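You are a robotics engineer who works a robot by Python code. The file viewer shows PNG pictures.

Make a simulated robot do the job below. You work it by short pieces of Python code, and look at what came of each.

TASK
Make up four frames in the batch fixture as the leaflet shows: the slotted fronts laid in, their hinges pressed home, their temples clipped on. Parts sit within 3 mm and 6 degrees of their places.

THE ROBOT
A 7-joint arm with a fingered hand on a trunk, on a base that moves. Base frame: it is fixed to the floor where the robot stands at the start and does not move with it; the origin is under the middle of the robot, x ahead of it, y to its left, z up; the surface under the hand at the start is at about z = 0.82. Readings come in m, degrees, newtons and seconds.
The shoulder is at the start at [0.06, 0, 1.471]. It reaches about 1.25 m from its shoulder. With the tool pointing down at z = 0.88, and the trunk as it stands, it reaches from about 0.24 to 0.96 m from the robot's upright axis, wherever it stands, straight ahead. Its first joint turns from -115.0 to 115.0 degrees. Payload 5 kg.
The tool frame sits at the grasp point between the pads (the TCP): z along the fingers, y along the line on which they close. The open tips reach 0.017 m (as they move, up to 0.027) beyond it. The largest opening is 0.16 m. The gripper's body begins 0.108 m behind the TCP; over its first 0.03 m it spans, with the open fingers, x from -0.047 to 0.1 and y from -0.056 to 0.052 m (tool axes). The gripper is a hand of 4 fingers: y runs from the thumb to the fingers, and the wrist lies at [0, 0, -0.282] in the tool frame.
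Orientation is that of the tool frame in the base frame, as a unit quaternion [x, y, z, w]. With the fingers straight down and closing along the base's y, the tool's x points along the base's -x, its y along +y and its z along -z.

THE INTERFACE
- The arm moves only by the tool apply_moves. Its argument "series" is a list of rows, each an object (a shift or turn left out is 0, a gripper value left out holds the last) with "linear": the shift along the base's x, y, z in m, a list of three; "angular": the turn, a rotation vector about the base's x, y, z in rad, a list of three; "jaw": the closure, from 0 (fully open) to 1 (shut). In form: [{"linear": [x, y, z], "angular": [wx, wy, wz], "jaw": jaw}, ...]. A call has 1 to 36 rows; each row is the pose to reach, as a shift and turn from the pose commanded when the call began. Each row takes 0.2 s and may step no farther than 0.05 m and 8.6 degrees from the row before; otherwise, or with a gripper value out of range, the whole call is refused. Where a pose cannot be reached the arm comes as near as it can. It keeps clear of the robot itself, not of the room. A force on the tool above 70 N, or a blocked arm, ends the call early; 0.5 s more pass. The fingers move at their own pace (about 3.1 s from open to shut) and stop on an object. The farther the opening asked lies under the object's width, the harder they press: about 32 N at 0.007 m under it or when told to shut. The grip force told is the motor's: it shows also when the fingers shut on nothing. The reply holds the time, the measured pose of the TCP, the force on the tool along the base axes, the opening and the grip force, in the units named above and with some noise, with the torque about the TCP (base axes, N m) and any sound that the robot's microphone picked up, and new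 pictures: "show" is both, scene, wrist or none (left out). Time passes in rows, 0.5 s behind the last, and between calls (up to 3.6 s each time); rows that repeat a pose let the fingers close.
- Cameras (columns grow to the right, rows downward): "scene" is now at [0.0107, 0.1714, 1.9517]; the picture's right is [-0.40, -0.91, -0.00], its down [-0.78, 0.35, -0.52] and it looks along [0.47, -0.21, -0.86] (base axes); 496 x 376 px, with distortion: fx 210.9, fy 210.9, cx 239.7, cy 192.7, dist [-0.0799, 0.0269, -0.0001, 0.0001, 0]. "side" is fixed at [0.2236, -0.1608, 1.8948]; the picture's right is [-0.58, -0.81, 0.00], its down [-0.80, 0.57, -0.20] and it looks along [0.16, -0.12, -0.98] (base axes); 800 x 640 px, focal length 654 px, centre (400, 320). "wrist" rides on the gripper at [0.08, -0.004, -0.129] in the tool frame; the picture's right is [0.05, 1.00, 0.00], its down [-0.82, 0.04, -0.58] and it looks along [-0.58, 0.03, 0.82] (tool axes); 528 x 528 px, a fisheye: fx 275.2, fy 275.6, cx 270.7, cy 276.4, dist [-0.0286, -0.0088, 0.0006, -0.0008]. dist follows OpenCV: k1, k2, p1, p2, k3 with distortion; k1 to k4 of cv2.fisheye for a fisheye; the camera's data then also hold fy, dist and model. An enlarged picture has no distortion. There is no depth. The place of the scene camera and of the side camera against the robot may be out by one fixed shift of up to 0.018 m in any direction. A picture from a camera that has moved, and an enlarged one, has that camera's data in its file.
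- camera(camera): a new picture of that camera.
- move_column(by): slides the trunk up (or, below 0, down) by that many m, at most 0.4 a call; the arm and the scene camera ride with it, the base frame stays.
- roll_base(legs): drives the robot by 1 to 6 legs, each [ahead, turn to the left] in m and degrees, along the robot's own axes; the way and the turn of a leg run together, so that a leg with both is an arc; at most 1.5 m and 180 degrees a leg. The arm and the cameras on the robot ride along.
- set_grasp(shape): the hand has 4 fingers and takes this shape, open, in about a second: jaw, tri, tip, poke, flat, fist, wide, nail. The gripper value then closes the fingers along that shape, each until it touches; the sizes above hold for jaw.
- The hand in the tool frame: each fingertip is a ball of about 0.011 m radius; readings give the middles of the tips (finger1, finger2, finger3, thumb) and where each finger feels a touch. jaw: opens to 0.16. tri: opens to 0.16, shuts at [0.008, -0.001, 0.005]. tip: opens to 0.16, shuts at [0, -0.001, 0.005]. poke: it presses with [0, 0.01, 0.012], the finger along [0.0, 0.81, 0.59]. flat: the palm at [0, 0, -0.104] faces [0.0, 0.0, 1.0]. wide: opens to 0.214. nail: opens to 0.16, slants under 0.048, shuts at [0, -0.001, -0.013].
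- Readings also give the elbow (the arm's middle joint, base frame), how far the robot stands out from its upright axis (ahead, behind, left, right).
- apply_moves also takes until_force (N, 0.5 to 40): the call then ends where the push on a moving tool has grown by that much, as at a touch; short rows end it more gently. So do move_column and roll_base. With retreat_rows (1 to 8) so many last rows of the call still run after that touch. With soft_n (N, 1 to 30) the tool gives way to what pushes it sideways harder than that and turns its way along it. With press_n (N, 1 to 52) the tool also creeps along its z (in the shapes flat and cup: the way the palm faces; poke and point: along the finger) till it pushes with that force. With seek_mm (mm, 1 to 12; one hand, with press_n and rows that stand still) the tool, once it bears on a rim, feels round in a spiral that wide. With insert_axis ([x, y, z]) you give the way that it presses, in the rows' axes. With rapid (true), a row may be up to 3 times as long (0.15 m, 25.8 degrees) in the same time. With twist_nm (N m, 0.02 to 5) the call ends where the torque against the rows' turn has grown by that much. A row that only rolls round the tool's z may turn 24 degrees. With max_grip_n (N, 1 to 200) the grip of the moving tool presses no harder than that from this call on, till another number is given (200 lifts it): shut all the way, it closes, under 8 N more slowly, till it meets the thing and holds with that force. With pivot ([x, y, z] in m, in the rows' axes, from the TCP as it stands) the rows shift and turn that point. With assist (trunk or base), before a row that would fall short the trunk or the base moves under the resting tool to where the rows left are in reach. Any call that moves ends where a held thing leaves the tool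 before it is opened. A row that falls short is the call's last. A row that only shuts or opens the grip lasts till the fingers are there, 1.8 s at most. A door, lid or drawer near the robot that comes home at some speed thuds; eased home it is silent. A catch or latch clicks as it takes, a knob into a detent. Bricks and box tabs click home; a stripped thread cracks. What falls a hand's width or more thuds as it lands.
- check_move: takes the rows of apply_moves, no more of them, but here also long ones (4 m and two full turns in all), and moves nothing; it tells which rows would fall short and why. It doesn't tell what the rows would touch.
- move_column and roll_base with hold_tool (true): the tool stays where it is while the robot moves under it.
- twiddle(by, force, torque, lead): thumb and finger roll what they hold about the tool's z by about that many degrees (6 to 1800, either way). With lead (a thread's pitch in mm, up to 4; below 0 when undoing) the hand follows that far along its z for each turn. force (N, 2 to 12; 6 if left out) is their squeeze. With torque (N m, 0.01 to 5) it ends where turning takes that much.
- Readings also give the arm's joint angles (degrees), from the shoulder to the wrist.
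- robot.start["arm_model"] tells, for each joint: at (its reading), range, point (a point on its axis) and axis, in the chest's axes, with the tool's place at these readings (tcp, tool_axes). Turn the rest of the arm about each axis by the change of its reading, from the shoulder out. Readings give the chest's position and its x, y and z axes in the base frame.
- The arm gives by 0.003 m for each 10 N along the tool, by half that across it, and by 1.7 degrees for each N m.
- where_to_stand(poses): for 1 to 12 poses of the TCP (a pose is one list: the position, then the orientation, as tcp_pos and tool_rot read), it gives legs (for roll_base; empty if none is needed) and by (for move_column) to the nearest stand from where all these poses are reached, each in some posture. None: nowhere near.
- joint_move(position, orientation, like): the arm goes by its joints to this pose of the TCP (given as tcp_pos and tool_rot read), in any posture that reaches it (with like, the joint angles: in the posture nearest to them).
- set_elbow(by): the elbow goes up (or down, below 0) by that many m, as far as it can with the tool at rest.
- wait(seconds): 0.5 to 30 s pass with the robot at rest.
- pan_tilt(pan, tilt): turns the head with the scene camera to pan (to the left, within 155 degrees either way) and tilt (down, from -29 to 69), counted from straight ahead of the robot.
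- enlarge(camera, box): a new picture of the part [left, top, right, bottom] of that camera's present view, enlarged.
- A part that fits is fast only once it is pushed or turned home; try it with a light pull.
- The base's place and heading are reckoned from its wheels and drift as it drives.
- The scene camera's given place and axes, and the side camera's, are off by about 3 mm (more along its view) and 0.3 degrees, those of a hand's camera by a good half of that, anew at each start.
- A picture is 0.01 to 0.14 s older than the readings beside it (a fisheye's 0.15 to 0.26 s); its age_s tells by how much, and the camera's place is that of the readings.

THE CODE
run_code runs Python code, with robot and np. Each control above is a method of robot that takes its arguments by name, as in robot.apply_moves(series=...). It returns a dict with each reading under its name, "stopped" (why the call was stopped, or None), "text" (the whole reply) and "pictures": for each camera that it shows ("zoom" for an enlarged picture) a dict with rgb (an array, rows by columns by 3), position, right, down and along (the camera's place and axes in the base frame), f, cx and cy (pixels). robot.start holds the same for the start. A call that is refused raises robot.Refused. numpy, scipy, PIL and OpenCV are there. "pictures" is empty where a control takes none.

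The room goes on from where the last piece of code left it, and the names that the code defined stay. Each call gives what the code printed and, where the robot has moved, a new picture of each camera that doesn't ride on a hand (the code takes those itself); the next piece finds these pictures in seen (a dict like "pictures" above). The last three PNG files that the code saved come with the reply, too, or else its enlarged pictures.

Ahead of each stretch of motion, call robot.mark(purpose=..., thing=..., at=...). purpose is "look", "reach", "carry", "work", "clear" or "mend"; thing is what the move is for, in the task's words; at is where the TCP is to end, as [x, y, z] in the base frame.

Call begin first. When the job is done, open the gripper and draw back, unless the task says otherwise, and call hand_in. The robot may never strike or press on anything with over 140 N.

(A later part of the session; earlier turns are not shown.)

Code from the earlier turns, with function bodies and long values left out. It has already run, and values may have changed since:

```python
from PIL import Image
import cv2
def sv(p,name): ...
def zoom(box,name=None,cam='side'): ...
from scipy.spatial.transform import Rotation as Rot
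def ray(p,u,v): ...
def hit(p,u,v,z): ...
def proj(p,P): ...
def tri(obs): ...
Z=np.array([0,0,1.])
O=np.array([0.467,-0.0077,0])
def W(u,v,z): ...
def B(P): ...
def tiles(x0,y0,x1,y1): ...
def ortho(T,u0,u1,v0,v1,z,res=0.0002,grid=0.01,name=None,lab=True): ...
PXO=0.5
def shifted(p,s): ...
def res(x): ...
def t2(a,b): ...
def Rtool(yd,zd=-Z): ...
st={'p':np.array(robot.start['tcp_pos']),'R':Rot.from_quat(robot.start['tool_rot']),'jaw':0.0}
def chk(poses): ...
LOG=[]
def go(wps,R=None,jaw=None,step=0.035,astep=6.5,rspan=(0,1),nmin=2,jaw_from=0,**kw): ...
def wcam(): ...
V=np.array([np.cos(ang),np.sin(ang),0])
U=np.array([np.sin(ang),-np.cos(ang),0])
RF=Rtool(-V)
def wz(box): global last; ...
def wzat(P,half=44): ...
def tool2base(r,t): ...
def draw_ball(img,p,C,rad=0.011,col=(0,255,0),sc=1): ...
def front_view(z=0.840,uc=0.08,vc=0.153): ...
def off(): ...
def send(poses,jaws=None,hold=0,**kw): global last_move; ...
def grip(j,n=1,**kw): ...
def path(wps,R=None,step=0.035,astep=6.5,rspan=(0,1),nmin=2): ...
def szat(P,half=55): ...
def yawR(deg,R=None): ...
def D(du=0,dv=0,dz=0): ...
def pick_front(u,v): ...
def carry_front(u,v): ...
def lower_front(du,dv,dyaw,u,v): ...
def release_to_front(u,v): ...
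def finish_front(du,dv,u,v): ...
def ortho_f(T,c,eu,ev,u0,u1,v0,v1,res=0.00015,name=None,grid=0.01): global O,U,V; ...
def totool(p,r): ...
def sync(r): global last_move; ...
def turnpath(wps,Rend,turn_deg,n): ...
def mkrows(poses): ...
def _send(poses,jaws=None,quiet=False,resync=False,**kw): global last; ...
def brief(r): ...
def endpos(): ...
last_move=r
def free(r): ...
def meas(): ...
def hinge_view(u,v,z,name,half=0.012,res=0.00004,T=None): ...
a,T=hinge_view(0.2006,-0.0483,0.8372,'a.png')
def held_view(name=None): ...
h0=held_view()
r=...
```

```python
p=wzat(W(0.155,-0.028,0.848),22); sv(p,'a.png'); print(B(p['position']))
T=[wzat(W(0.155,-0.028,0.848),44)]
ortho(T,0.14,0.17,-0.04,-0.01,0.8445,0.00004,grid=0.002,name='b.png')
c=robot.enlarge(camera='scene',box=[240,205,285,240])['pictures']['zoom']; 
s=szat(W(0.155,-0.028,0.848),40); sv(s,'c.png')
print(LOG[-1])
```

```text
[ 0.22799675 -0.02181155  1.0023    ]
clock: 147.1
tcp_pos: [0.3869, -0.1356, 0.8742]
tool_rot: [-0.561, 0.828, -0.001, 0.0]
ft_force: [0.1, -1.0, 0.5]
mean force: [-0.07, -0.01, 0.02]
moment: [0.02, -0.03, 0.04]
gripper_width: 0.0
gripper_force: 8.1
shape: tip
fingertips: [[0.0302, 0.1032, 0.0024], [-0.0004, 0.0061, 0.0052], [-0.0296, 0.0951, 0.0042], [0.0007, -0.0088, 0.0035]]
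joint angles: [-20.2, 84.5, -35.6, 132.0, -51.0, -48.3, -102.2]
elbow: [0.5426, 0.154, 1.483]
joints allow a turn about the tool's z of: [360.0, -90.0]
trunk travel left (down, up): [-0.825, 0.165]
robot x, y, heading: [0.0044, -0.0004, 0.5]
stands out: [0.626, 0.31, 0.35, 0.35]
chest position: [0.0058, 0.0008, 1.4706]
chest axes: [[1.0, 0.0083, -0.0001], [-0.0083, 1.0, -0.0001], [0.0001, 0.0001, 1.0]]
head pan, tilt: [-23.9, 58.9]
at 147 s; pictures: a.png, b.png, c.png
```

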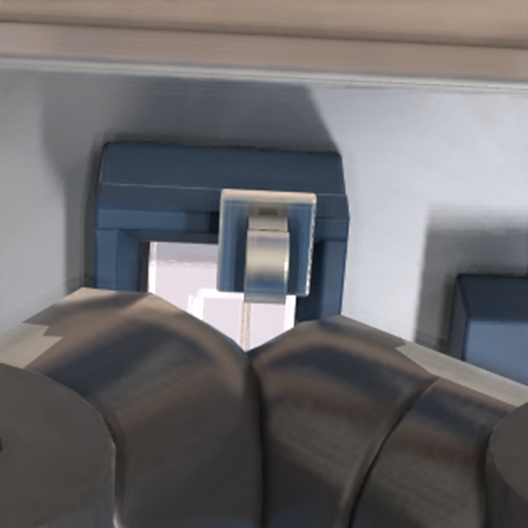

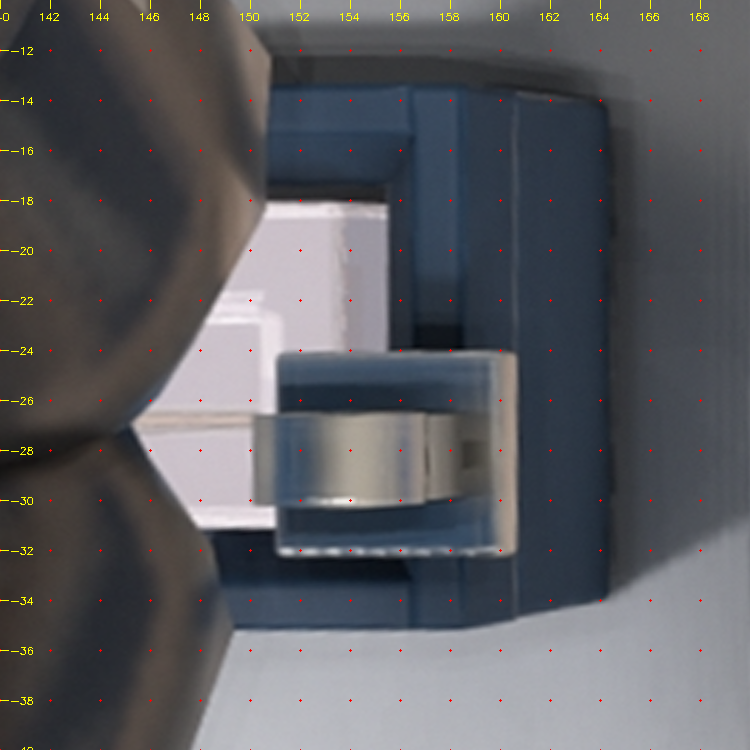

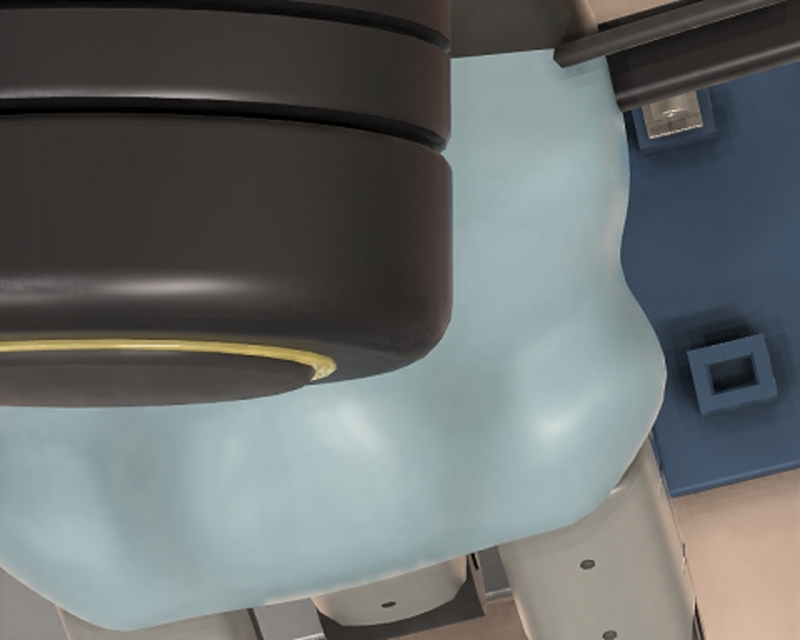

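```python
robot.mark(purpose='mend',thing='hinge that slipped on to the nest wall',at=list(W(0.157,-0.028,0.853)))
c=B(st['p'])
r=go([W(c[0]-0.002,c[1],0.885),W(0.150,-0.028,0.902)],RF,step=0.012)
r=robot.set_grasp(shape='nail'); st['jaw']=0
ps_=path([W(0.155,-0.028,0.890),W(0.156,-0.028,0.878)],RF,step=0.004)
r=send(ps_,[1.0]*len(ps_),hold=5,max_grip_n=5); print(r['fingertips'])
def nail_view(name):
    p=wz([225,225,313,313]); pt=totool(p,last_move)
    im=(255*(np.asarray(p['rgb'])/255.)**0.6).astype(np.uint8).copy()
    for t,rad in ((last_move['fingertips'][1],0.011),(last_move['fingertips'][3],0.013)): draw_ball(im,pt,np.array(t),rad)
    for y in np.arange(-0.016,0.0161,0.004):
        for z in (-0.004,0,0.004):
            q=proj(pt,np.array([0.006,y,z])); cv2.circle(im,(int(q[0]),int(q[1])),1,(255,0,0),-1)
    Image.fromarray(im).resize((1056,1056),Image.BICUBIC).save(name)
nail_view('a.png')
```

```text
t=148.2 uvz=[150.3 -28.8 900.8] F=[ 0.1 -0.4  0.5] w=0.0000 gf=7.9
t=157.3 uvz=[156.5 -28.4 877.3] F=[ 0.  -0.3  0.2] w=0.0000 gf=5.0 | mean force: [-0.29, -0.07, -0.27]
[[0.0297, 0.0998, 0.0018], [0.0001, 0.0072, -0.0119], [-0.0302, 0.1112, -0.0023], [0.0008, -0.0116, -0.0146]]
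at 157 s; pictures: scene, side, a.png
```

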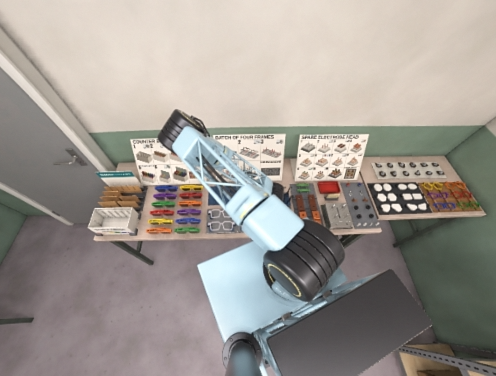

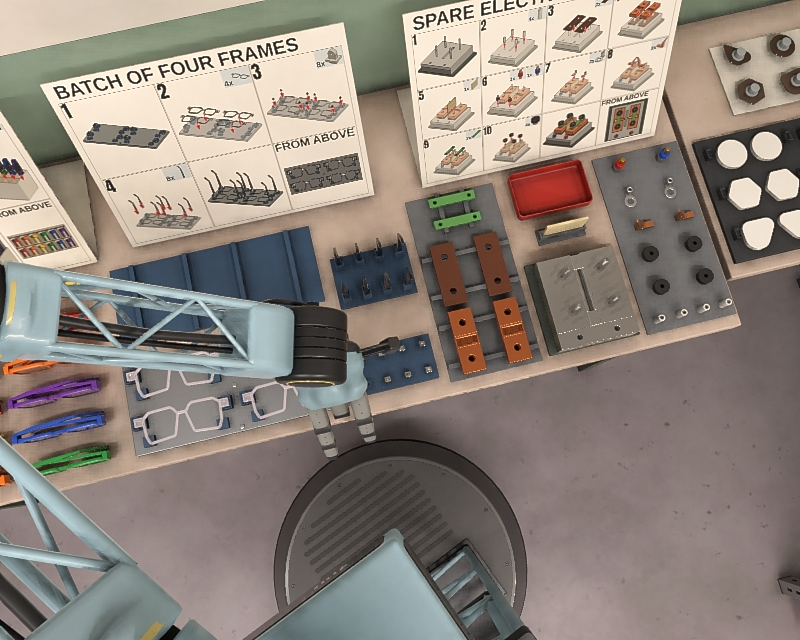

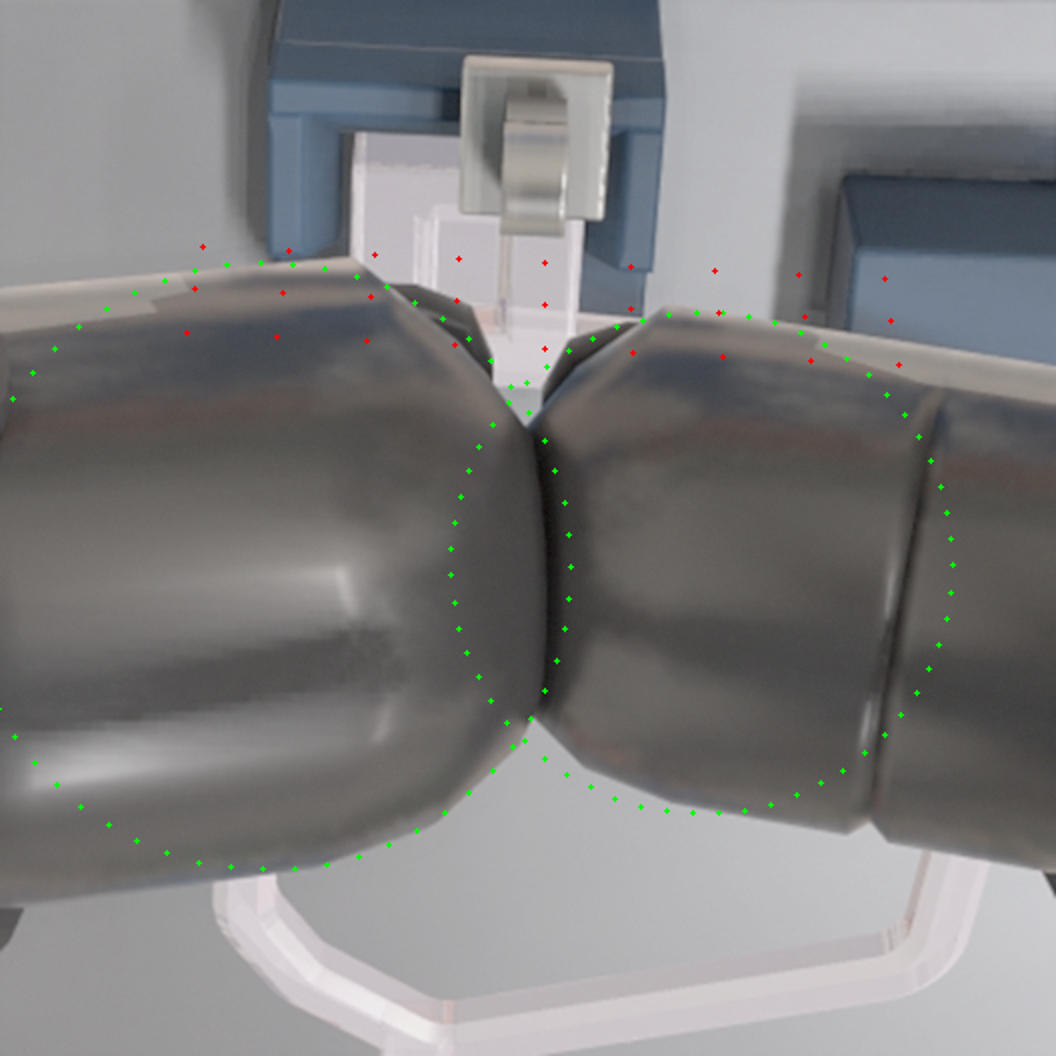

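```python
a,T=hinge_view(0.157,-0.028,0.8495,'c.png')
r=go([st['p']+D(0.8,-0.7,-10),st['p']+D(0.8,-0.7,-18)],RF,jaw=0.955,step=0.005,until_force=2,hold=2); print(r['fingertips'])
a,T=hinge_view(0.157,-0.028,0.8495,'a.png'); nail_view('b.png')
```

```text
t=159.1 uvz=[156.9 -30.3 859.8] F=[-0.5  0.4  0.1] w=0.0065 gf=0.1 | mean force: [0.44, -0.24, 0.21]
[[0.0299, 0.1239, -0.0153], [-0.0003, 0.0141, -0.0126], [-0.0298, 0.1251, -0.0149], [0.0005, -0.0157, -0.0141]]
at 159 s; pictures: scene, side, c.png, a.png, b.png
```

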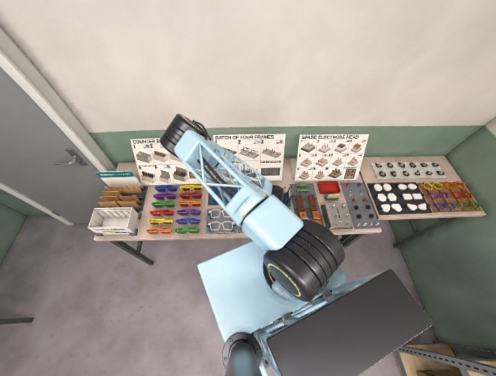

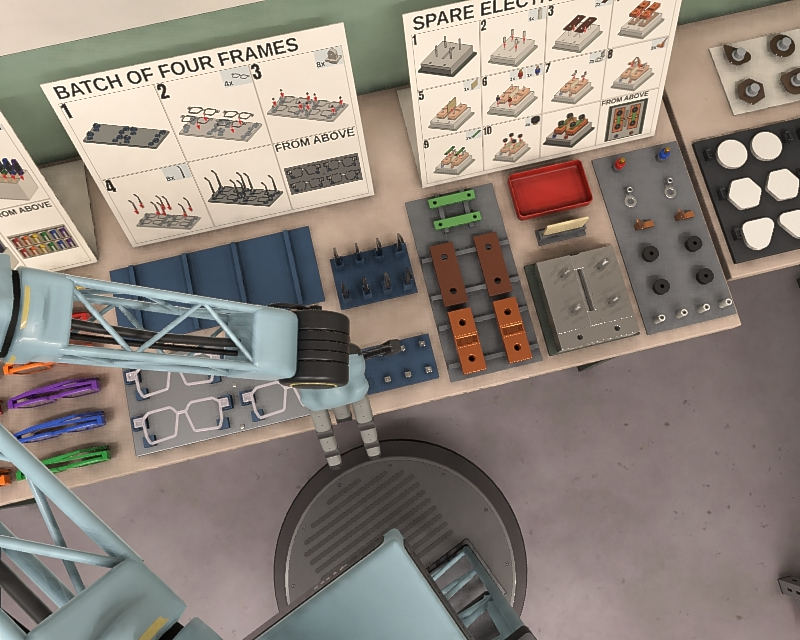

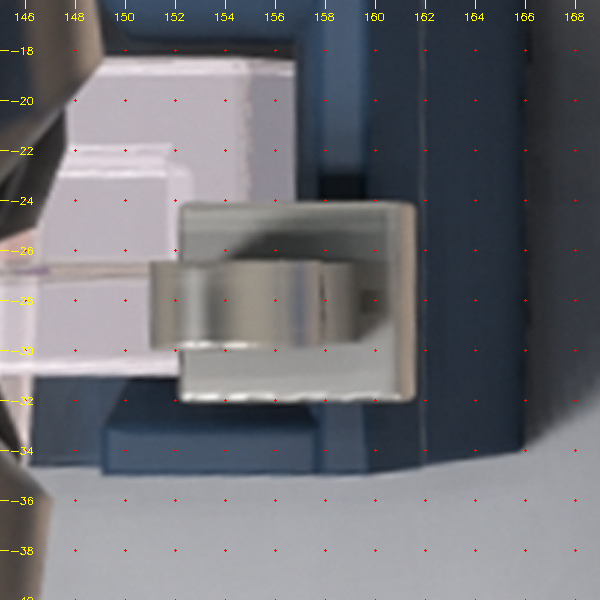

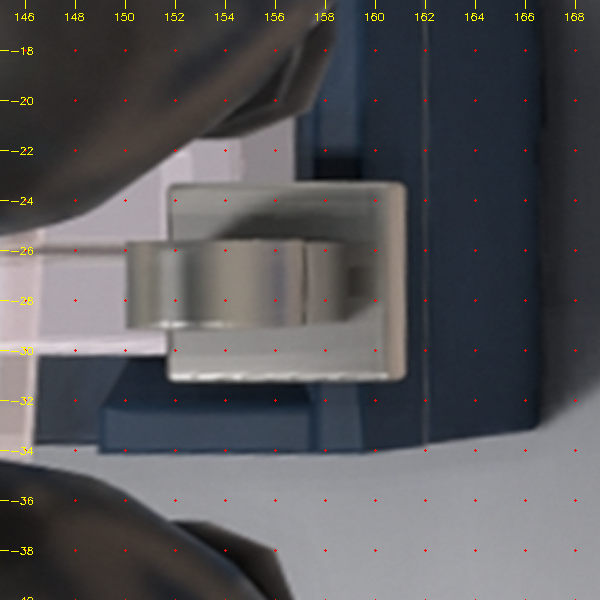

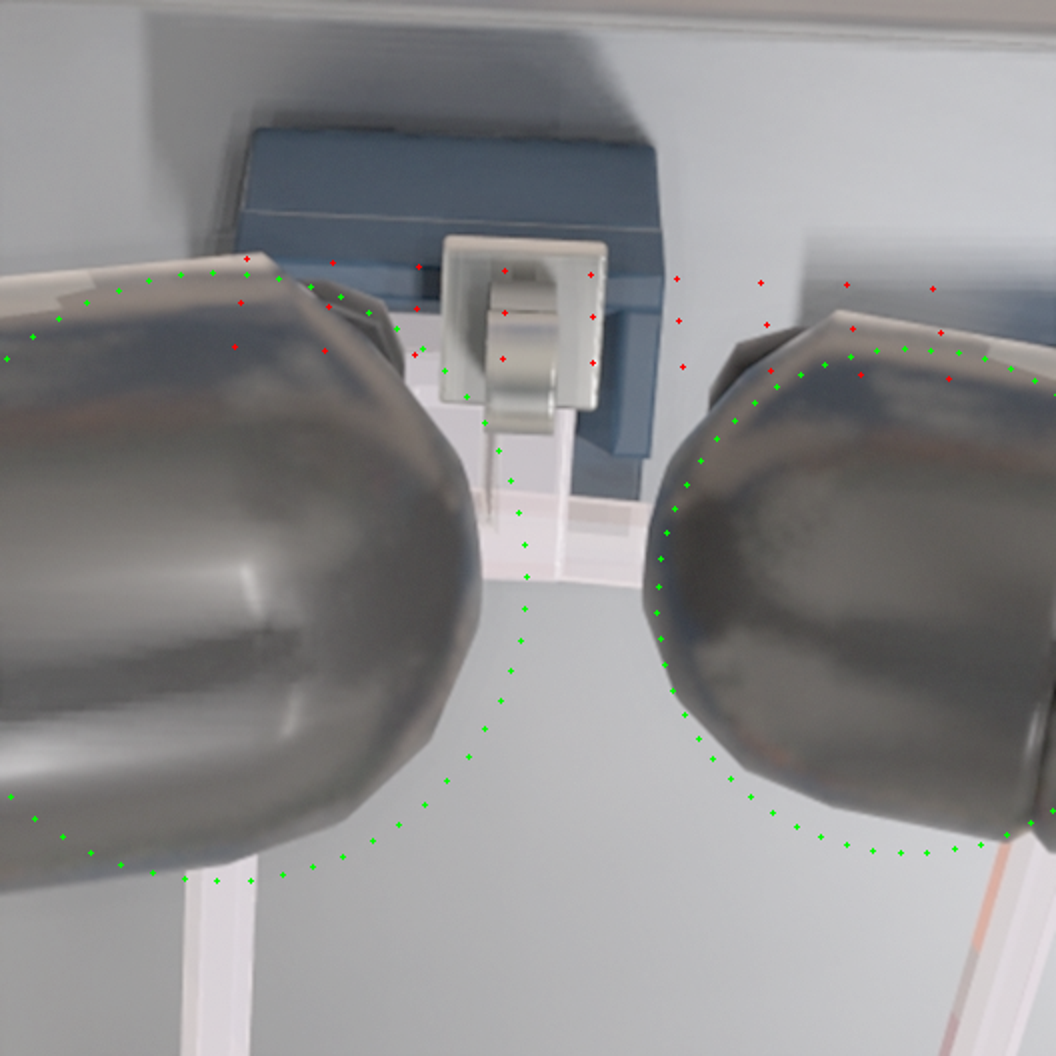

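```python
r=go([st['p']+D(-0.4,1.5,-3),st['p']+D(-0.4,1.5,-8.0)],RF,step=0.003,until_force=2,hold=2); print(r['fingertips'])
a,T=hinge_view(0.157,-0.028,0.8495,'a.png')
```

```text
t=160.7 uvz=[156.9 -28.2 851.4] F=[ 0.1 -0.5 -0.5] w=0.0065 gf=0.0 | mean force: [0.26, 0.15, -0.04]
[[0.0299, 0.1239, -0.0153], [-0.0003, 0.0141, -0.0126], [-0.0298, 0.1251, -0.0149], [0.0005, -0.0157, -0.0141]]
at 161 s; pictures: scene, side, a.png
```

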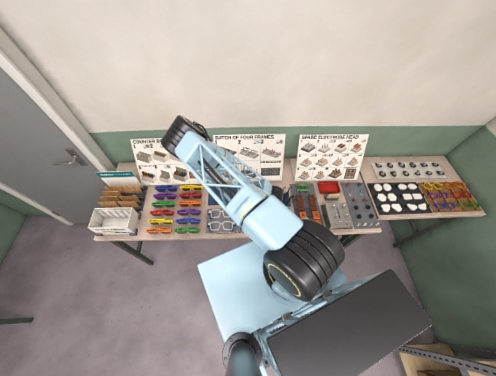

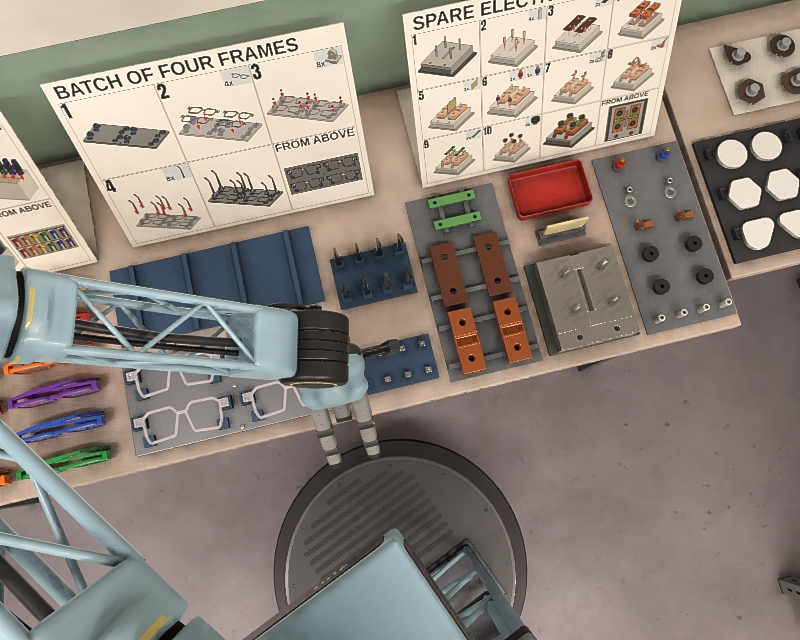

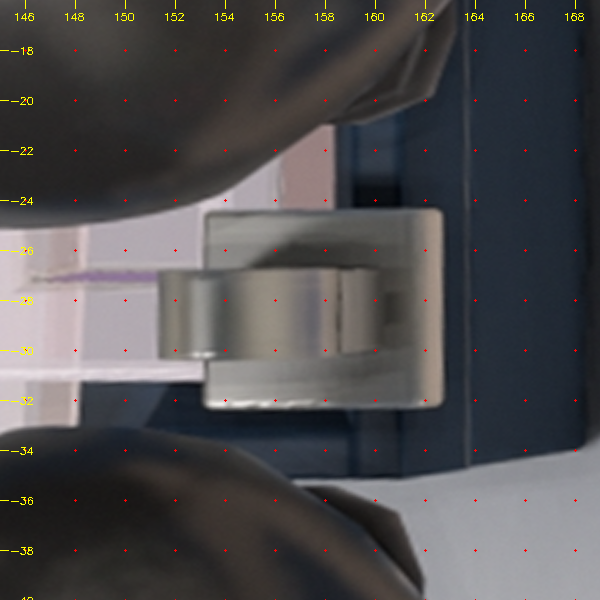

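```python
def held_view(name=None,zt=0.0019,half=0.012):
    r=last_move; P=tool2base(r,[0,0,zt]); T=[wzat(P,44)]; b=B(P)
    u0=np.floor((b[0]-half)*500)/500; v0=np.floor((b[1]-half)*500)/500
    return ortho(T,u0,u0+2*half,v0,v0+2*half,P[2],0.00004,grid=0.002,name=name)
r=grip(1.0,2,max_grip_n=5); print(r['fingertips'])
held_view('a.png');
```

```text
t=161.8 uvz=[156.9 -28.2 851.4] F=[-0.7 -0.8 -0.4] w=0.0000 gf=5.3 | mean force: [-0.16, -0.13, 0.22]
[[0.0307, 0.1174, -0.0083], [-0.0005, 0.0081, -0.0121], [-0.0298, 0.116, -0.0081], [0.0006, -0.0126, -0.0144]]
at 162 s; pictures: scene, side, a.png
```

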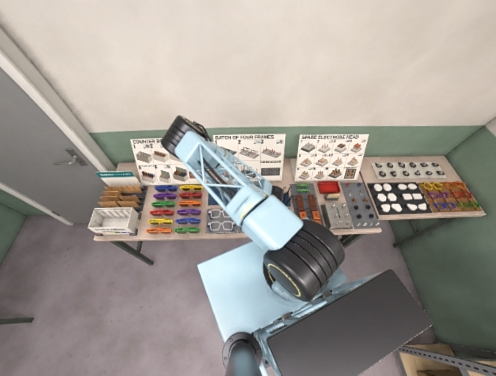

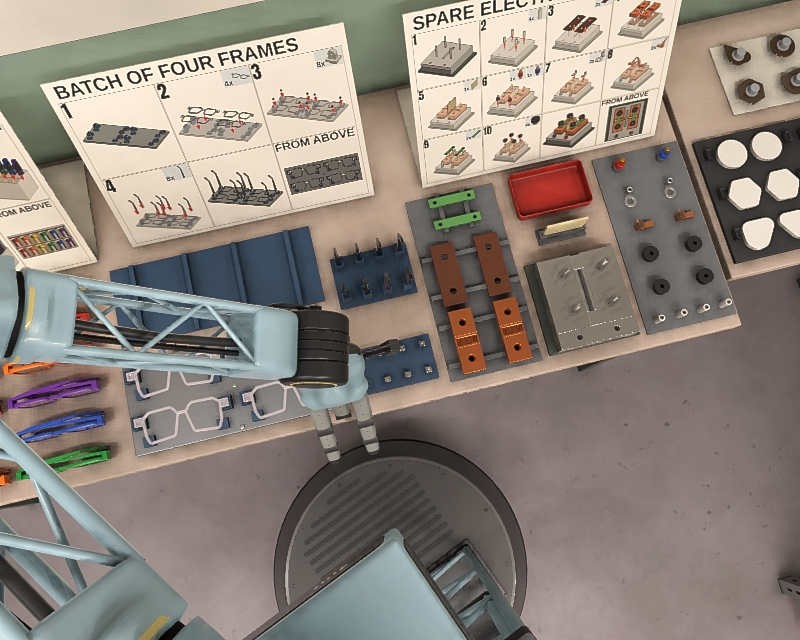

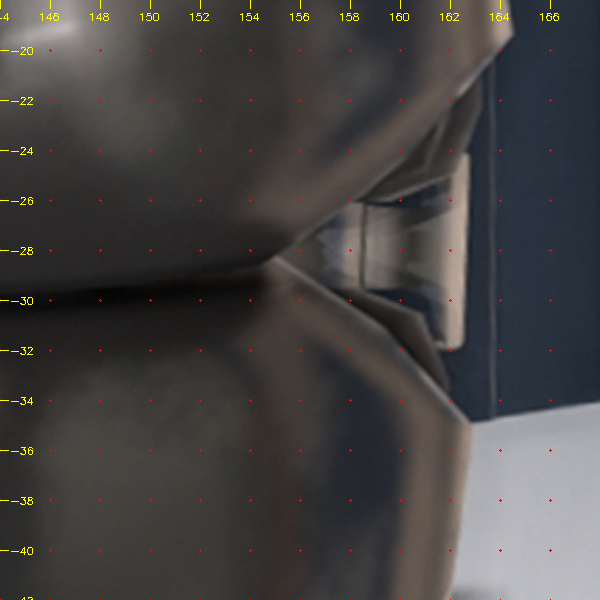

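```python
r=grip(1.0,2,max_grip_n=10); print(r['fingertips'])
held_view('a.png');
```

```text
t=162.7 uvz=[156.9 -28.2 851.5] F=[-0.1  0.4 -0.4] w=0.0000 gf=9.8 | mean force: [0.04, 0.25, -0.1]
[[0.03, 0.0987, 0.003], [-0.0005, 0.0081, -0.0121], [-0.0307, 0.0977, 0.0027], [0.0003, -0.0111, -0.0136]]
at 163 s; pictures: scene, side, a.png
```

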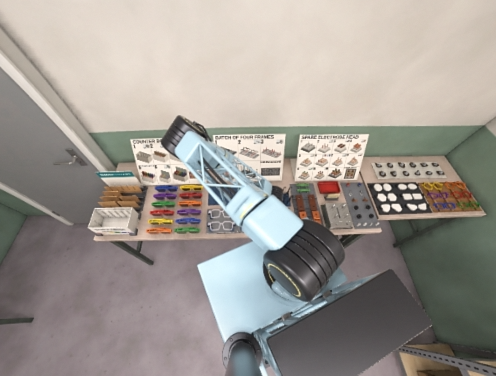

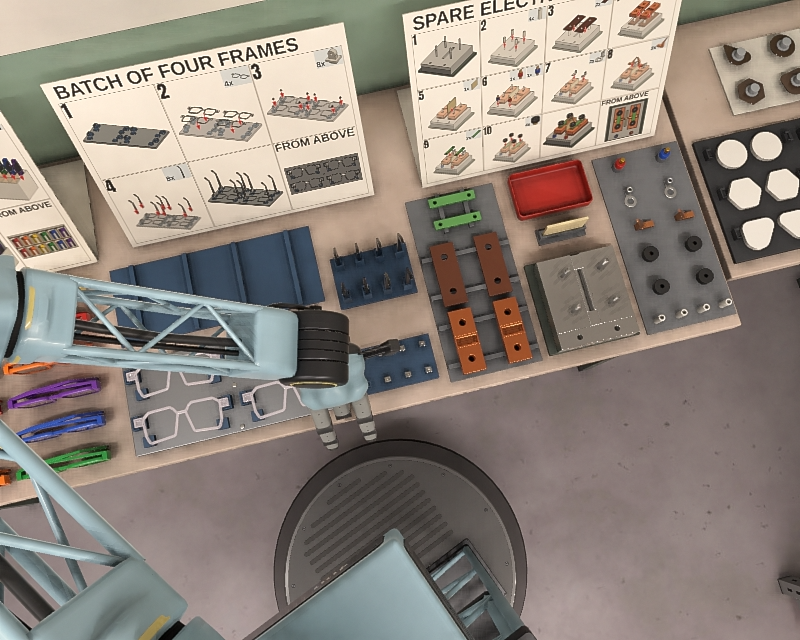

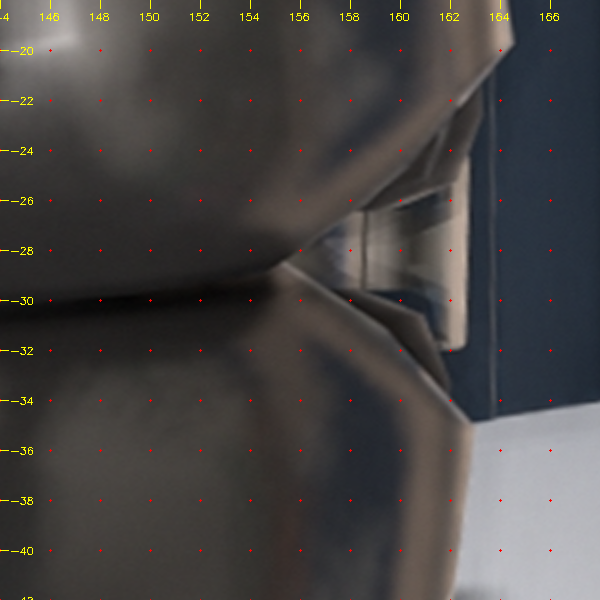

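```python
r=go([st['p']+D(dz=4.5)],RF,step=0.002,hold=2); print(r['fingertips'])
held_view('a.png');
```

```text
t=164.1 uvz=[156.8 -27.6 855.2] F=[0.7 0.4 0.3] w=0.0000 gf=10.3 | mean force: [-0.11, -0.04, -0.06]
[[0.0297, 0.0953, 0.0051], [0.0, 0.0077, -0.0107], [-0.0293, 0.0949, 0.0041], [0.0003, -0.0111, -0.0136]]
at 164 s; pictures: scene, side, a.png
```

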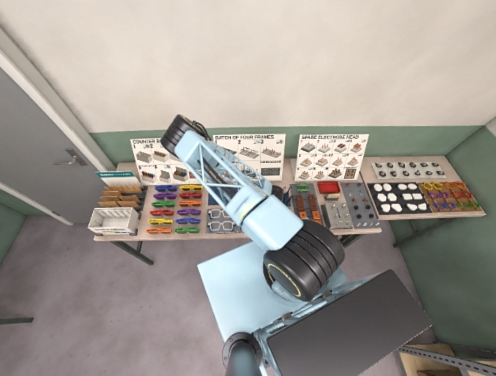

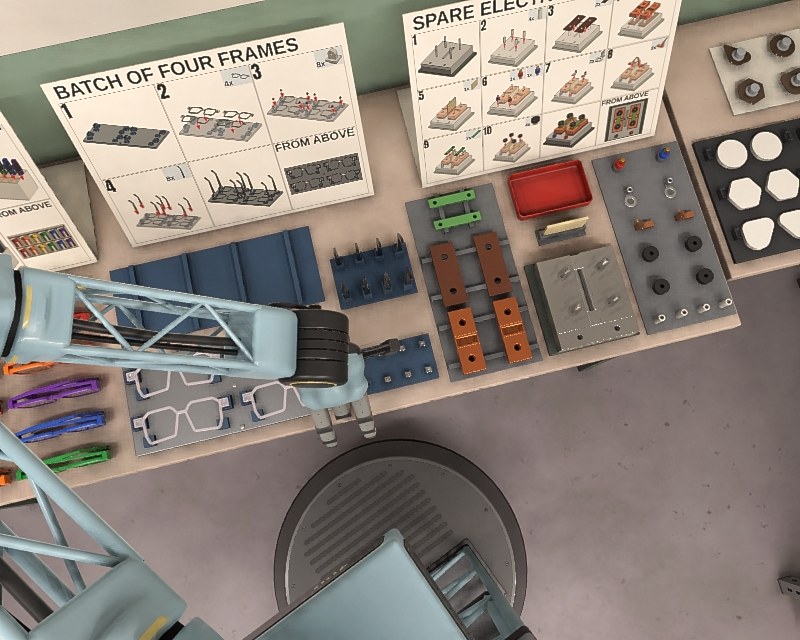

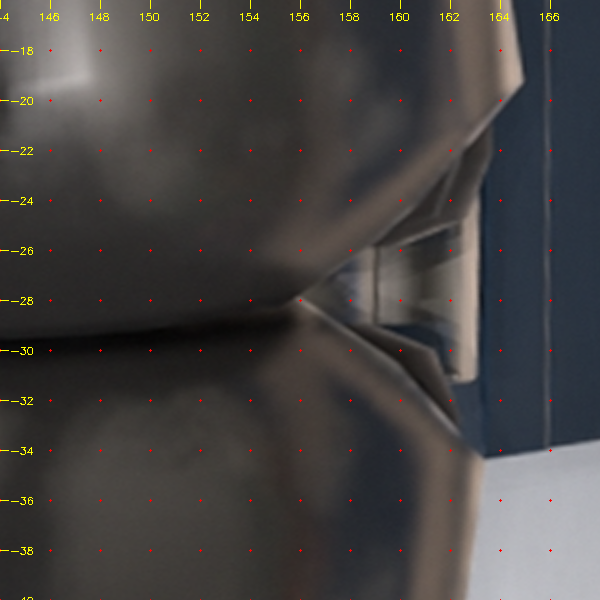

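```python
from scipy.ndimage import map_coordinates, gaussian_filter1d
UC=-3.65; ROWS=(52.05,-23.15); ZW=844.7; ZP=840.3; ZE=846.3
def fixture_edges():
    E=[]
    def seg(a,b,n,z,tag):
        a=np.array(a,float); b=np.array(b,float); L=np.linalg.norm(b-a); k=max(2,int(L/1.0))
        for t in np.linspace(0.8/L,1-0.8/L,k): E.append((*(a+(b-a)*t),z,*n,tag))
    for vr in ROWS:
        for s in (-1,1):
            fc=UC+s*86.225
            for e in (-1,1):
                uo=fc+e*78.88; ui=uo-e*10.8
                seg((uo,vr-10.85),(uo,vr+10.85),(e,0),ZW,0)
                for q in (-1,1): seg((uo,vr+q*10.85),(ui,vr+q*10.85),(0,q),ZW,1)
                a,b=sorted((fc+e*49.8,fc+e*67.35)); v1,v0=vr-22.85,vr-39.55
                seg((a,v0),(a,v1),(-1,0),ZP,2); seg((b,v0),(b,v1),(1,0),ZP,2); seg((a,v0),(b,v0),(0,-1),ZP,3); seg((a,v1),(b,v1),(0,1),ZP,3)
    return np.array(E)
FE=fixture_edges()
def Wv(Q): Q=np.asarray(Q)/1000; return O+Q[...,0:1]*U+Q[...,1:2]*V+Q[...,2:3]*Z
def grid_tiles(E,half=55,maxang=58):
    p=robot.camera(camera='wrist')['pictures']['wrist']; q=proj(p,Wv(E[:,:3]))
    ok=(np.hypot(q[:,0]-270,q[:,1]-276)<np.radians(maxang)*270)&(q[:,1]<415)
    T=[]; todo=ok.copy()
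    while todo.sum()>5 and len(T)<16:
        Q=q[todo]; cnt=[(np.abs(Q-c).max(1)<half-17).sum() for c in Q]; c=Q[int(np.argmax(cnt))]
        x=int(np.clip(c[0],half,528-half)); y=int(np.clip(c[1],half,528-half))
        T.append(wz([x-half,y-half,x+half,y+half])); todo&=~(np.abs(q-c).max(1)<half-17)
    return T
def profiles(T,E,ts):
    P=Wv(E[:,None,:3]+ts[None,:,None]*np.c_[E[:,3:5],np.zeros(len(E))][:,None,:])
    out=np.zeros((len(E),len(ts),3)); best=np.zeros(len(E))
    for p in T:
        q=proj(p,P)-PXO; h,w=p['rgb'].shape[:2]
        front=((P[:,0]-p['position'])@p['along'])>0
        m=np.minimum(np.minimum(q[...,0],w-1-q[...,0]),np.minimum(q[...,1],h-1-q[...,1])).min(1)*front
        s=m>best
        if s.any():
            im=cv2.GaussianBlur(np.asarray(p['rgb']).astype(np.float32),(0,0),0.7)
            for c in range(3): out[s,:,c]=map_coordinates(im[...,c],[q[s,:,1],q[s,:,0]],order=1)
            best[s]=m[s]
    return out,best>0
def fit_edges(T,E,center,rng=4.0,zr=3.0,name=None,sig=70,guess=(0,0,0)):
    """shift (du,dv,dz in mm) of the modelled blue tops in the reading's frame"""
    E=E.copy(); g=np.array(guess,float); E[:,:3]+=g
    ts=np.arange(-6.5,6.501,0.05); pr,ok=profiles(T,E,ts); E=E[ok]; pr=pr[ok]; C=B(T[0]['position'])*1000
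    k=4; ins=np.roll(pr,k,1); outs=np.roll(pr,-k,1)
    ch=lambda c:(c[...,2]-c[...,0])/(c.sum(-1)+15)
    blue=np.clip((ch(ins)-0.09)/0.05,0,1)
    con=np.linalg.norm(ins-outs,axis=-1)/(np.linalg.norm(ins,axis=-1)+np.linalg.norm(outs,axis=-1)+10)
    valid=((ch(outs)<0.6*ch(ins))|(outs.sum(-1)<ins.sum(-1)))
    S=blue*con*valid; S[:,:k]=0; S[:,-k:]=0
    J=np.c_[E[:,3],E[:,4],((E[:,:2]-C[:2])*E[:,3:5]).sum(1)/(C[2]-E[:,2])]
    wd=np.exp(-0.5*(np.linalg.norm(E[:,:2]-np.array(center),axis=1)/sig)**2)+0.05
    Ss=gaussian_filter1d(np.minimum(S,0.2),3,axis=1); bs=(-1,None)
    gs=np.arange(-rng,rng+.01,0.25); DU,DV=[a.ravel() for a in np.meshgrid(gs,gs)]
    for dz in np.arange(-zr,zr+.01,0.5):
        t=J[:,0:1]*DU+J[:,1:2]*DV+J[:,2:3]*dz; idx=np.clip(np.round((t+6.5)/0.05).astype(int),0,len(ts)-1)
        sc=(np.take_along_axis(Ss,idx,1)*np.sqrt(wd)[:,None]).sum(0); i=sc.argmax()
        if sc[i]>bs[0]: bs=(sc[i],np.array([DU[i],DV[i],dz]))
    x=np.r_[bs[1],0]; rel=E[:,:2]-np.array(center); J4=np.c_[J,(-rel[:,1]*E[:,3]+rel[:,0]*E[:,4])*np.pi/180]
    G=np.linalg.norm(np.gradient(gaussian_filter1d(pr,1.5,axis=1),axis=1),axis=-1)
    for win in (0.7,0.5,0.4):
        t0=J4@x; M=np.abs(ts[None]-t0[:,None])<win; i=(G*M).argmax(1); tt=ts[i]; s=S[np.arange(len(E)),i]
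        good=(s>0.06)&(np.abs(tt-t0)<win-0.05)
        for it in range(5):
            res=tt-J4@x; w=np.sqrt(good*wd/(1+(res/0.15)**2)); x=np.linalg.lstsq(np.vstack([J4*w[:,None],[0,0,0.02,0],[0,0,0,0.1]]),np.r_[tt*w,0,0],rcond=None)[0]
    res=tt-J4@x
    info=dict(n=int(good.sum()),rms=float(np.sqrt(np.median(res[good]**2))),E=E[good],res=res[good])
    return x[:3]+g,x[3],info
TF=grid_tiles(FE); print(len(TF))
d,yw,info=fit_edges(TF,FE,(150,-23),guess=(-2.5,-1.5,0)); print(d.round(2),round(yw,2),info['n'],info['rms'])
E_,res=info['E'],info['res']
for key in sorted(set((round(e[0]/20),round(e[1]/15),e[3],e[4],e[5]) for e in E_)):
    m=[(round(e[0]/20),round(e[1]/15),e[3],e[4],e[5])==key for e in E_]
    if sum(m)>4: print(E_[m][:,:2].mean(0).round(0),key[2:],sum(m),np.median(res[m]).round(2))
ortho(TF,0.0,0.18,-0.07,0.07,(ZW+d[2])/1000,0.00016,name='a.png');
```

```text
7
[-2.99 -0.98 -0.22] 0.09 163 0.0804917592924363
[-34.  11.] (np.float64(0.0), np.float64(-1.0), np.float64(3.0)) 8 -0.08
[-13. -29.] (np.float64(1.0), np.float64(0.0), np.float64(0.0)) 13 0.02
[-13. -18.] (np.float64(1.0), np.float64(0.0), np.float64(0.0)) 8 -0.0
[-28.  11.] (np.float64(0.0), np.float64(-1.0), np.float64(3.0)) 5 -0.06
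[-19.  40.] (np.float64(0.0), np.float64(-1.0), np.float64(1.0)) 6 -0.17
[-13.  46.] (np.float64(1.0), np.float64(0.0), np.float64(0.0)) 11 0.11
[  1. -28.] (np.float64(-1.0), np.float64(0.0), np.float64(0.0)) 12 0.02
[  1. -18.] (np.float64(-1.0), np.float64(0.0), np.float64(0.0)) 8 0.01
[  6. -14.] (np.float64(0.0), np.float64(1.0), np.float64(1.0)) 8 -0.18
[ 1. 46.] (np.float64(-1.0), np.float64(0.0), np.float64(0.0)) 12 -0.19
[ 6. 40.] (np.float64(0.0), np.float64(-1.0), np.float64(1.0)) 7 -0.11
[ 27. -48.] (np.float64(0.0), np.float64(1.0), np.float64(3.0)) 6 -0.16
[22. 11.] (np.float64(0.0), np.float64(-1.0), np.float64(3.0)) 15 0.01
[155.  40.] (np.float64(0.0), np.float64(-1.0), np.float64(1.0)) 8 -0.02
[159.  46.] (np.float64(1.0), np.float64(0.0), np.float64(0.0)) 12 -0.0
[159.  57.] (np.float64(1.0), np.float64(0.0), np.float64(0.0)) 9 -0.01
at 164 s; pictures: a.png
```

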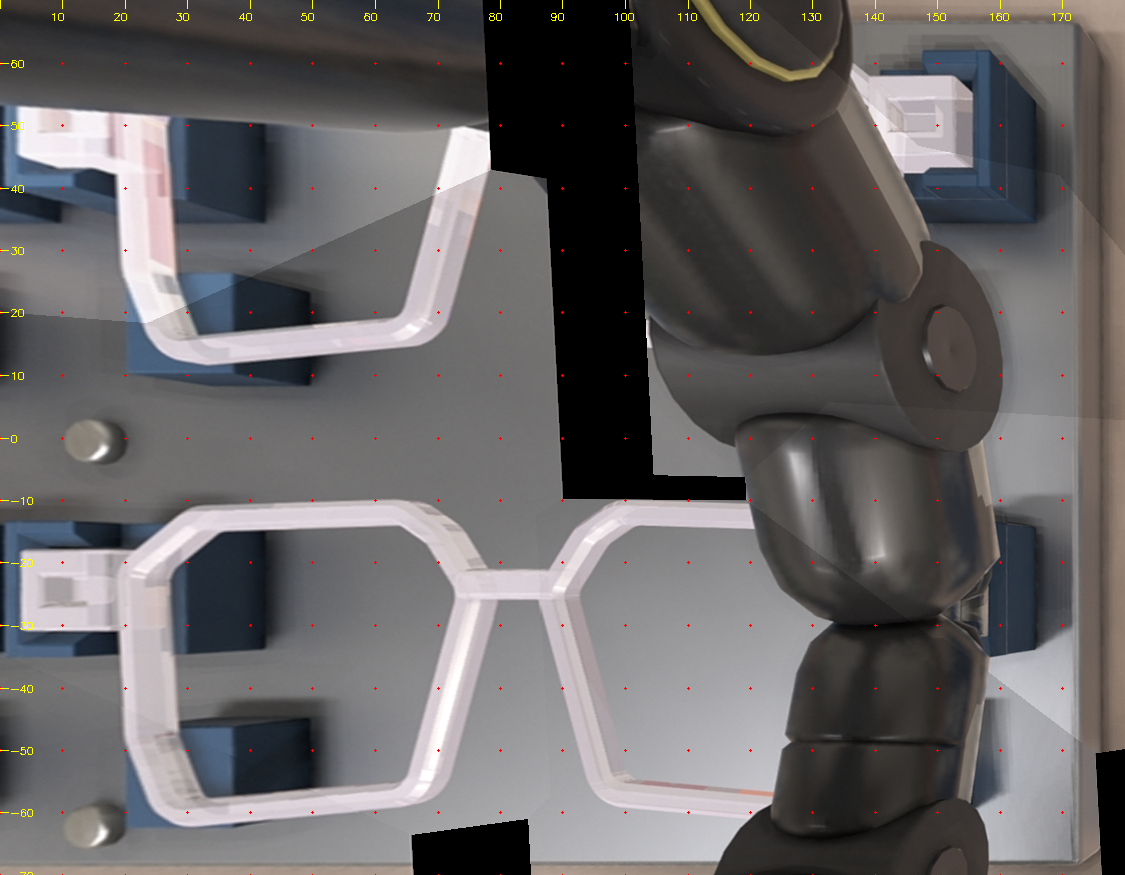

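```python
SLOT={(0,0):(-157.6,52.2),(0,1):(-22.8,52.0),(0,2):(14.8,52.0),(0,3):(149.8,52.1),(1,0):(-157.6,-22.8),(1,1):(-22.8,-22.9),(1,2):(15.0,-23.4),(1,3):(150.1,-23.5)}
last_d=np.array([-3,-1,-0.2])
def slot_now(key):
    global last_d
    TF=grid_tiles(FE); d,yw,info=fit_edges(TF,FE,SLOT[key],guess=last_d.round(1))
    s=np.array([SLOT[key][0]+d[0],SLOT[key][1]+d[1],ZE+d[2]]); print('slot',s.round(2),'d',d.round(2),'yaw %.2f n %d rms %.2f'%(yw,info['n'],info['rms'])); last_d=d
    return s
def held_over(s,zt,name='a.png',half=0.012):
    r=last_move; P=tool2base(r,[0,0,zt]); T=[wzat(P,44)]; b=B(P)
    u0=np.floor((b[0]-half+0.003)*500)/500; v0=np.floor((b[1]-half)*500)/500; res=0.00003
    ortho(T,u0,u0+2*half,v0,v0+2*half,P[2],res,grid=0.002,name=name)
    im=np.array(Image.open(name)); f=lambda u,v:(int((u/1000-u0)/res),int((v0+2*half-v/1000)/res))
    cv2.rectangle(im,f(s[0]-4.5,s[1]-3.95),f(s[0]+4.5,s[1]+3.95),(0,255,0),1); cv2.rectangle(im,f(s[0]-3,s[1]-1.75),f(s[0]+3,s[1]+1.75),(0,255,255),1)
    Image.fromarray(im).save(name)
robot.mark(purpose='carry',thing='hinge',at=list(W(0.1465,-0.0247,0.849)))
r=go([st['p']+D(-10.7,2.9,0)],RF,step=0.005,hold=3)
s=slot_now((1,3)); held_over(s,0.0019)
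```

```text
t=165.6 uvz=[146.8 -24.8 856. ] F=[-0.1  0.9 -0.1] w=0.0000 gf=10.4 | mean force: [-0.05, -0.03, 0.0]
slot [146.95 -23.22 847.54] d [-3.15  0.28  1.24] yaw 0.07 n 211 rms 0.08
at 166 s; pictures: scene, side, a.png
```

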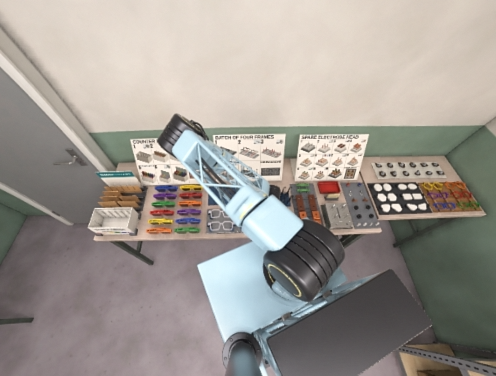

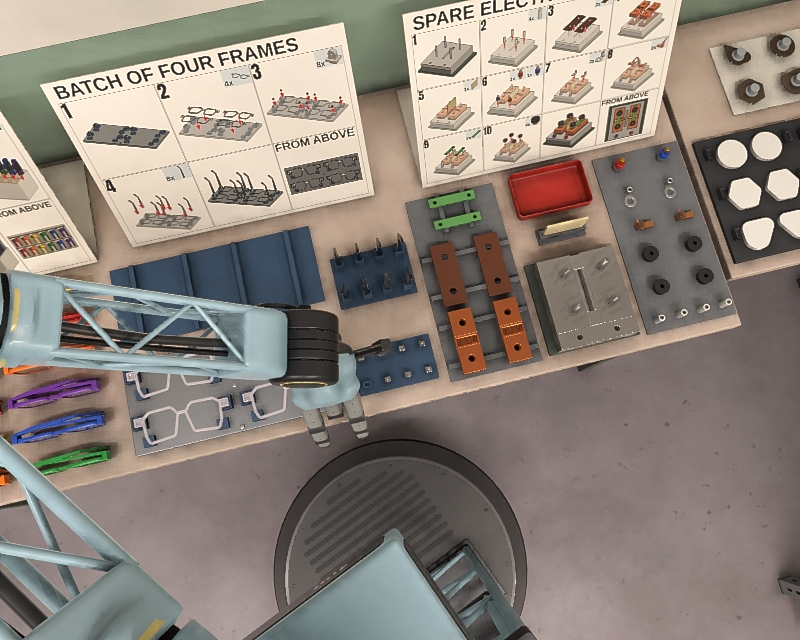

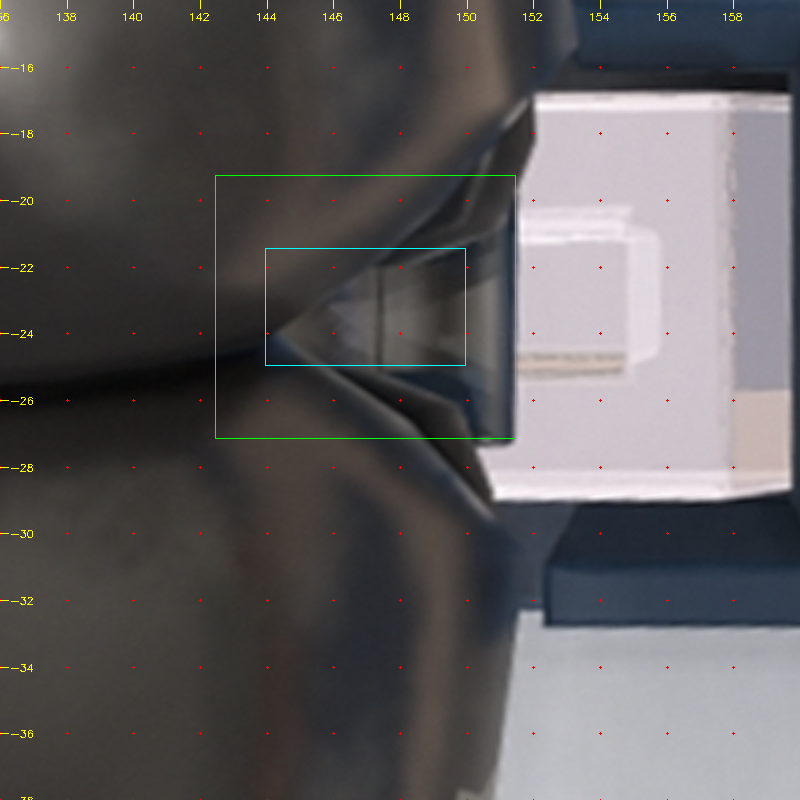

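```python
p=wcam(); print('now cam',(B(p['position'])*1000).round(1),'tcp',meas().round(1),p['along'],p['right'])
print('at grasp cam',(B(T[0]['position'])*1000).round(1),T[0]['along'])
print('lifted cam',(B(TF[0]['position'])*1000).round(1),TF[0]['along'])
CAM_T=np.array([0.080,-0.004,-0.1285])
def camR(p):
    # tool rotation from the camera's axes
    A=np.stack([p['right'],p['down'],p['along']],1); A0=np.array([[0.0527,0.9986,0.0005],[-0.8148,0.0433,-0.578],[-0.5773,0.0299,0.816]]).T
    u_,_,vt=np.linalg.svd(A@A0.T); return Rot.from_matrix(u_@vt)
for q in (T[0],TF[0],p): print((B(np.array(q['position'])-camR(q).apply(CAM_T))*1000).round(1),np.degrees((camR(q)*RF.inv()).as_rotvec()).round(2))
```

```text
now cam [226.  -19.  985.1] tcp [146.8 -24.8 856. ] [ 0.1847  0.5471 -0.8164] [-0.947   0.3214  0.0012]
at grasp cam [237.3 -23.3 980.8] [ 0.1839  0.5468 -0.8168]
lifted cam [236.9 -23.  983.6] [ 0.1845  0.5455 -0.8175]
[157.5 -27.7 852.2] [-0.05  0.1   0.18]
[157.2 -27.3 854.9] [-0.1   0.17  0.02]
[146.1 -23.4 856.5] [-0.01  0.11  0.08]
at 166 s; pictures: none, as the robot has not moved
```

```python
p0=st['p']+D(0.6,0.4,0)
r=send([(p0,RF)]+[(p0+D(dz=-z),RF) for z in np.arange(0.7,8,0.7)],until_force=3,hold=2); print(r['fingertips'],r['moment'])
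HZ=131.3
def held_over(s,hz,name='a.png',half=0.012):
    r=last_move; p=wcam(); P=tool2base(r,[0,0,0.002]); P[2]=p['position'][2]-hz/1000; T=[wzat(P,44)]; b=B(P)
    u0=np.floor((b[0]-half+0.003)*500)/500; v0=np.floor((b[1]-half)*500)/500; res=0.00003
    ortho(T,u0,u0+2*half,v0,v0+2*half,P[2],res,grid=0.002,name=name)
    im=np.array(Image.open(name)); f=lambda u,v:(int((u/1000-u0)/res),int((v0+2*half-v/1000)/res))
    cv2.rectangle(im,f(s[0]-4.5,s[1]-3.95),f(s[0]+4.5,s[1]+3.95),(0,255,0),1); cv2.rectangle(im,f(s[0]-3,s[1]-1.75),f(s[0]+3,s[1]+1.75),(0,255,255),1)
    Image.fromarray(im).save(name); print('flange top above slot top: %.2f'%(P[2]*1000-s[2]))
s=slot_now((1,3)); held_over(s,HZ)
```

```text
t=168.4 uvz=[146.3 -24.9 852. ] F=[-0.1 -0.3  0.8] w=0.0000 gf=9.9 | heard: snap | stopped in row 11: the force on the tool changed by as much as was asked; the commanded pose now lies on the row's line, as far along as the tool got
[[0.0297, 0.0953, 0.0051], [0.0, 0.0077, -0.0107], [-0.0293, 0.0949, 0.0041], [0.0003, -0.0111, -0.0136]] [-0.02, -0.01, 0.0]
slot [146.89 -24.56 847.9 ] d [-3.21 -1.06  1.6 ] yaw 0.07 n 178 rms 0.08
flange top above slot top: 1.10
at 168 s; pictures: scene, side, a.png
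```

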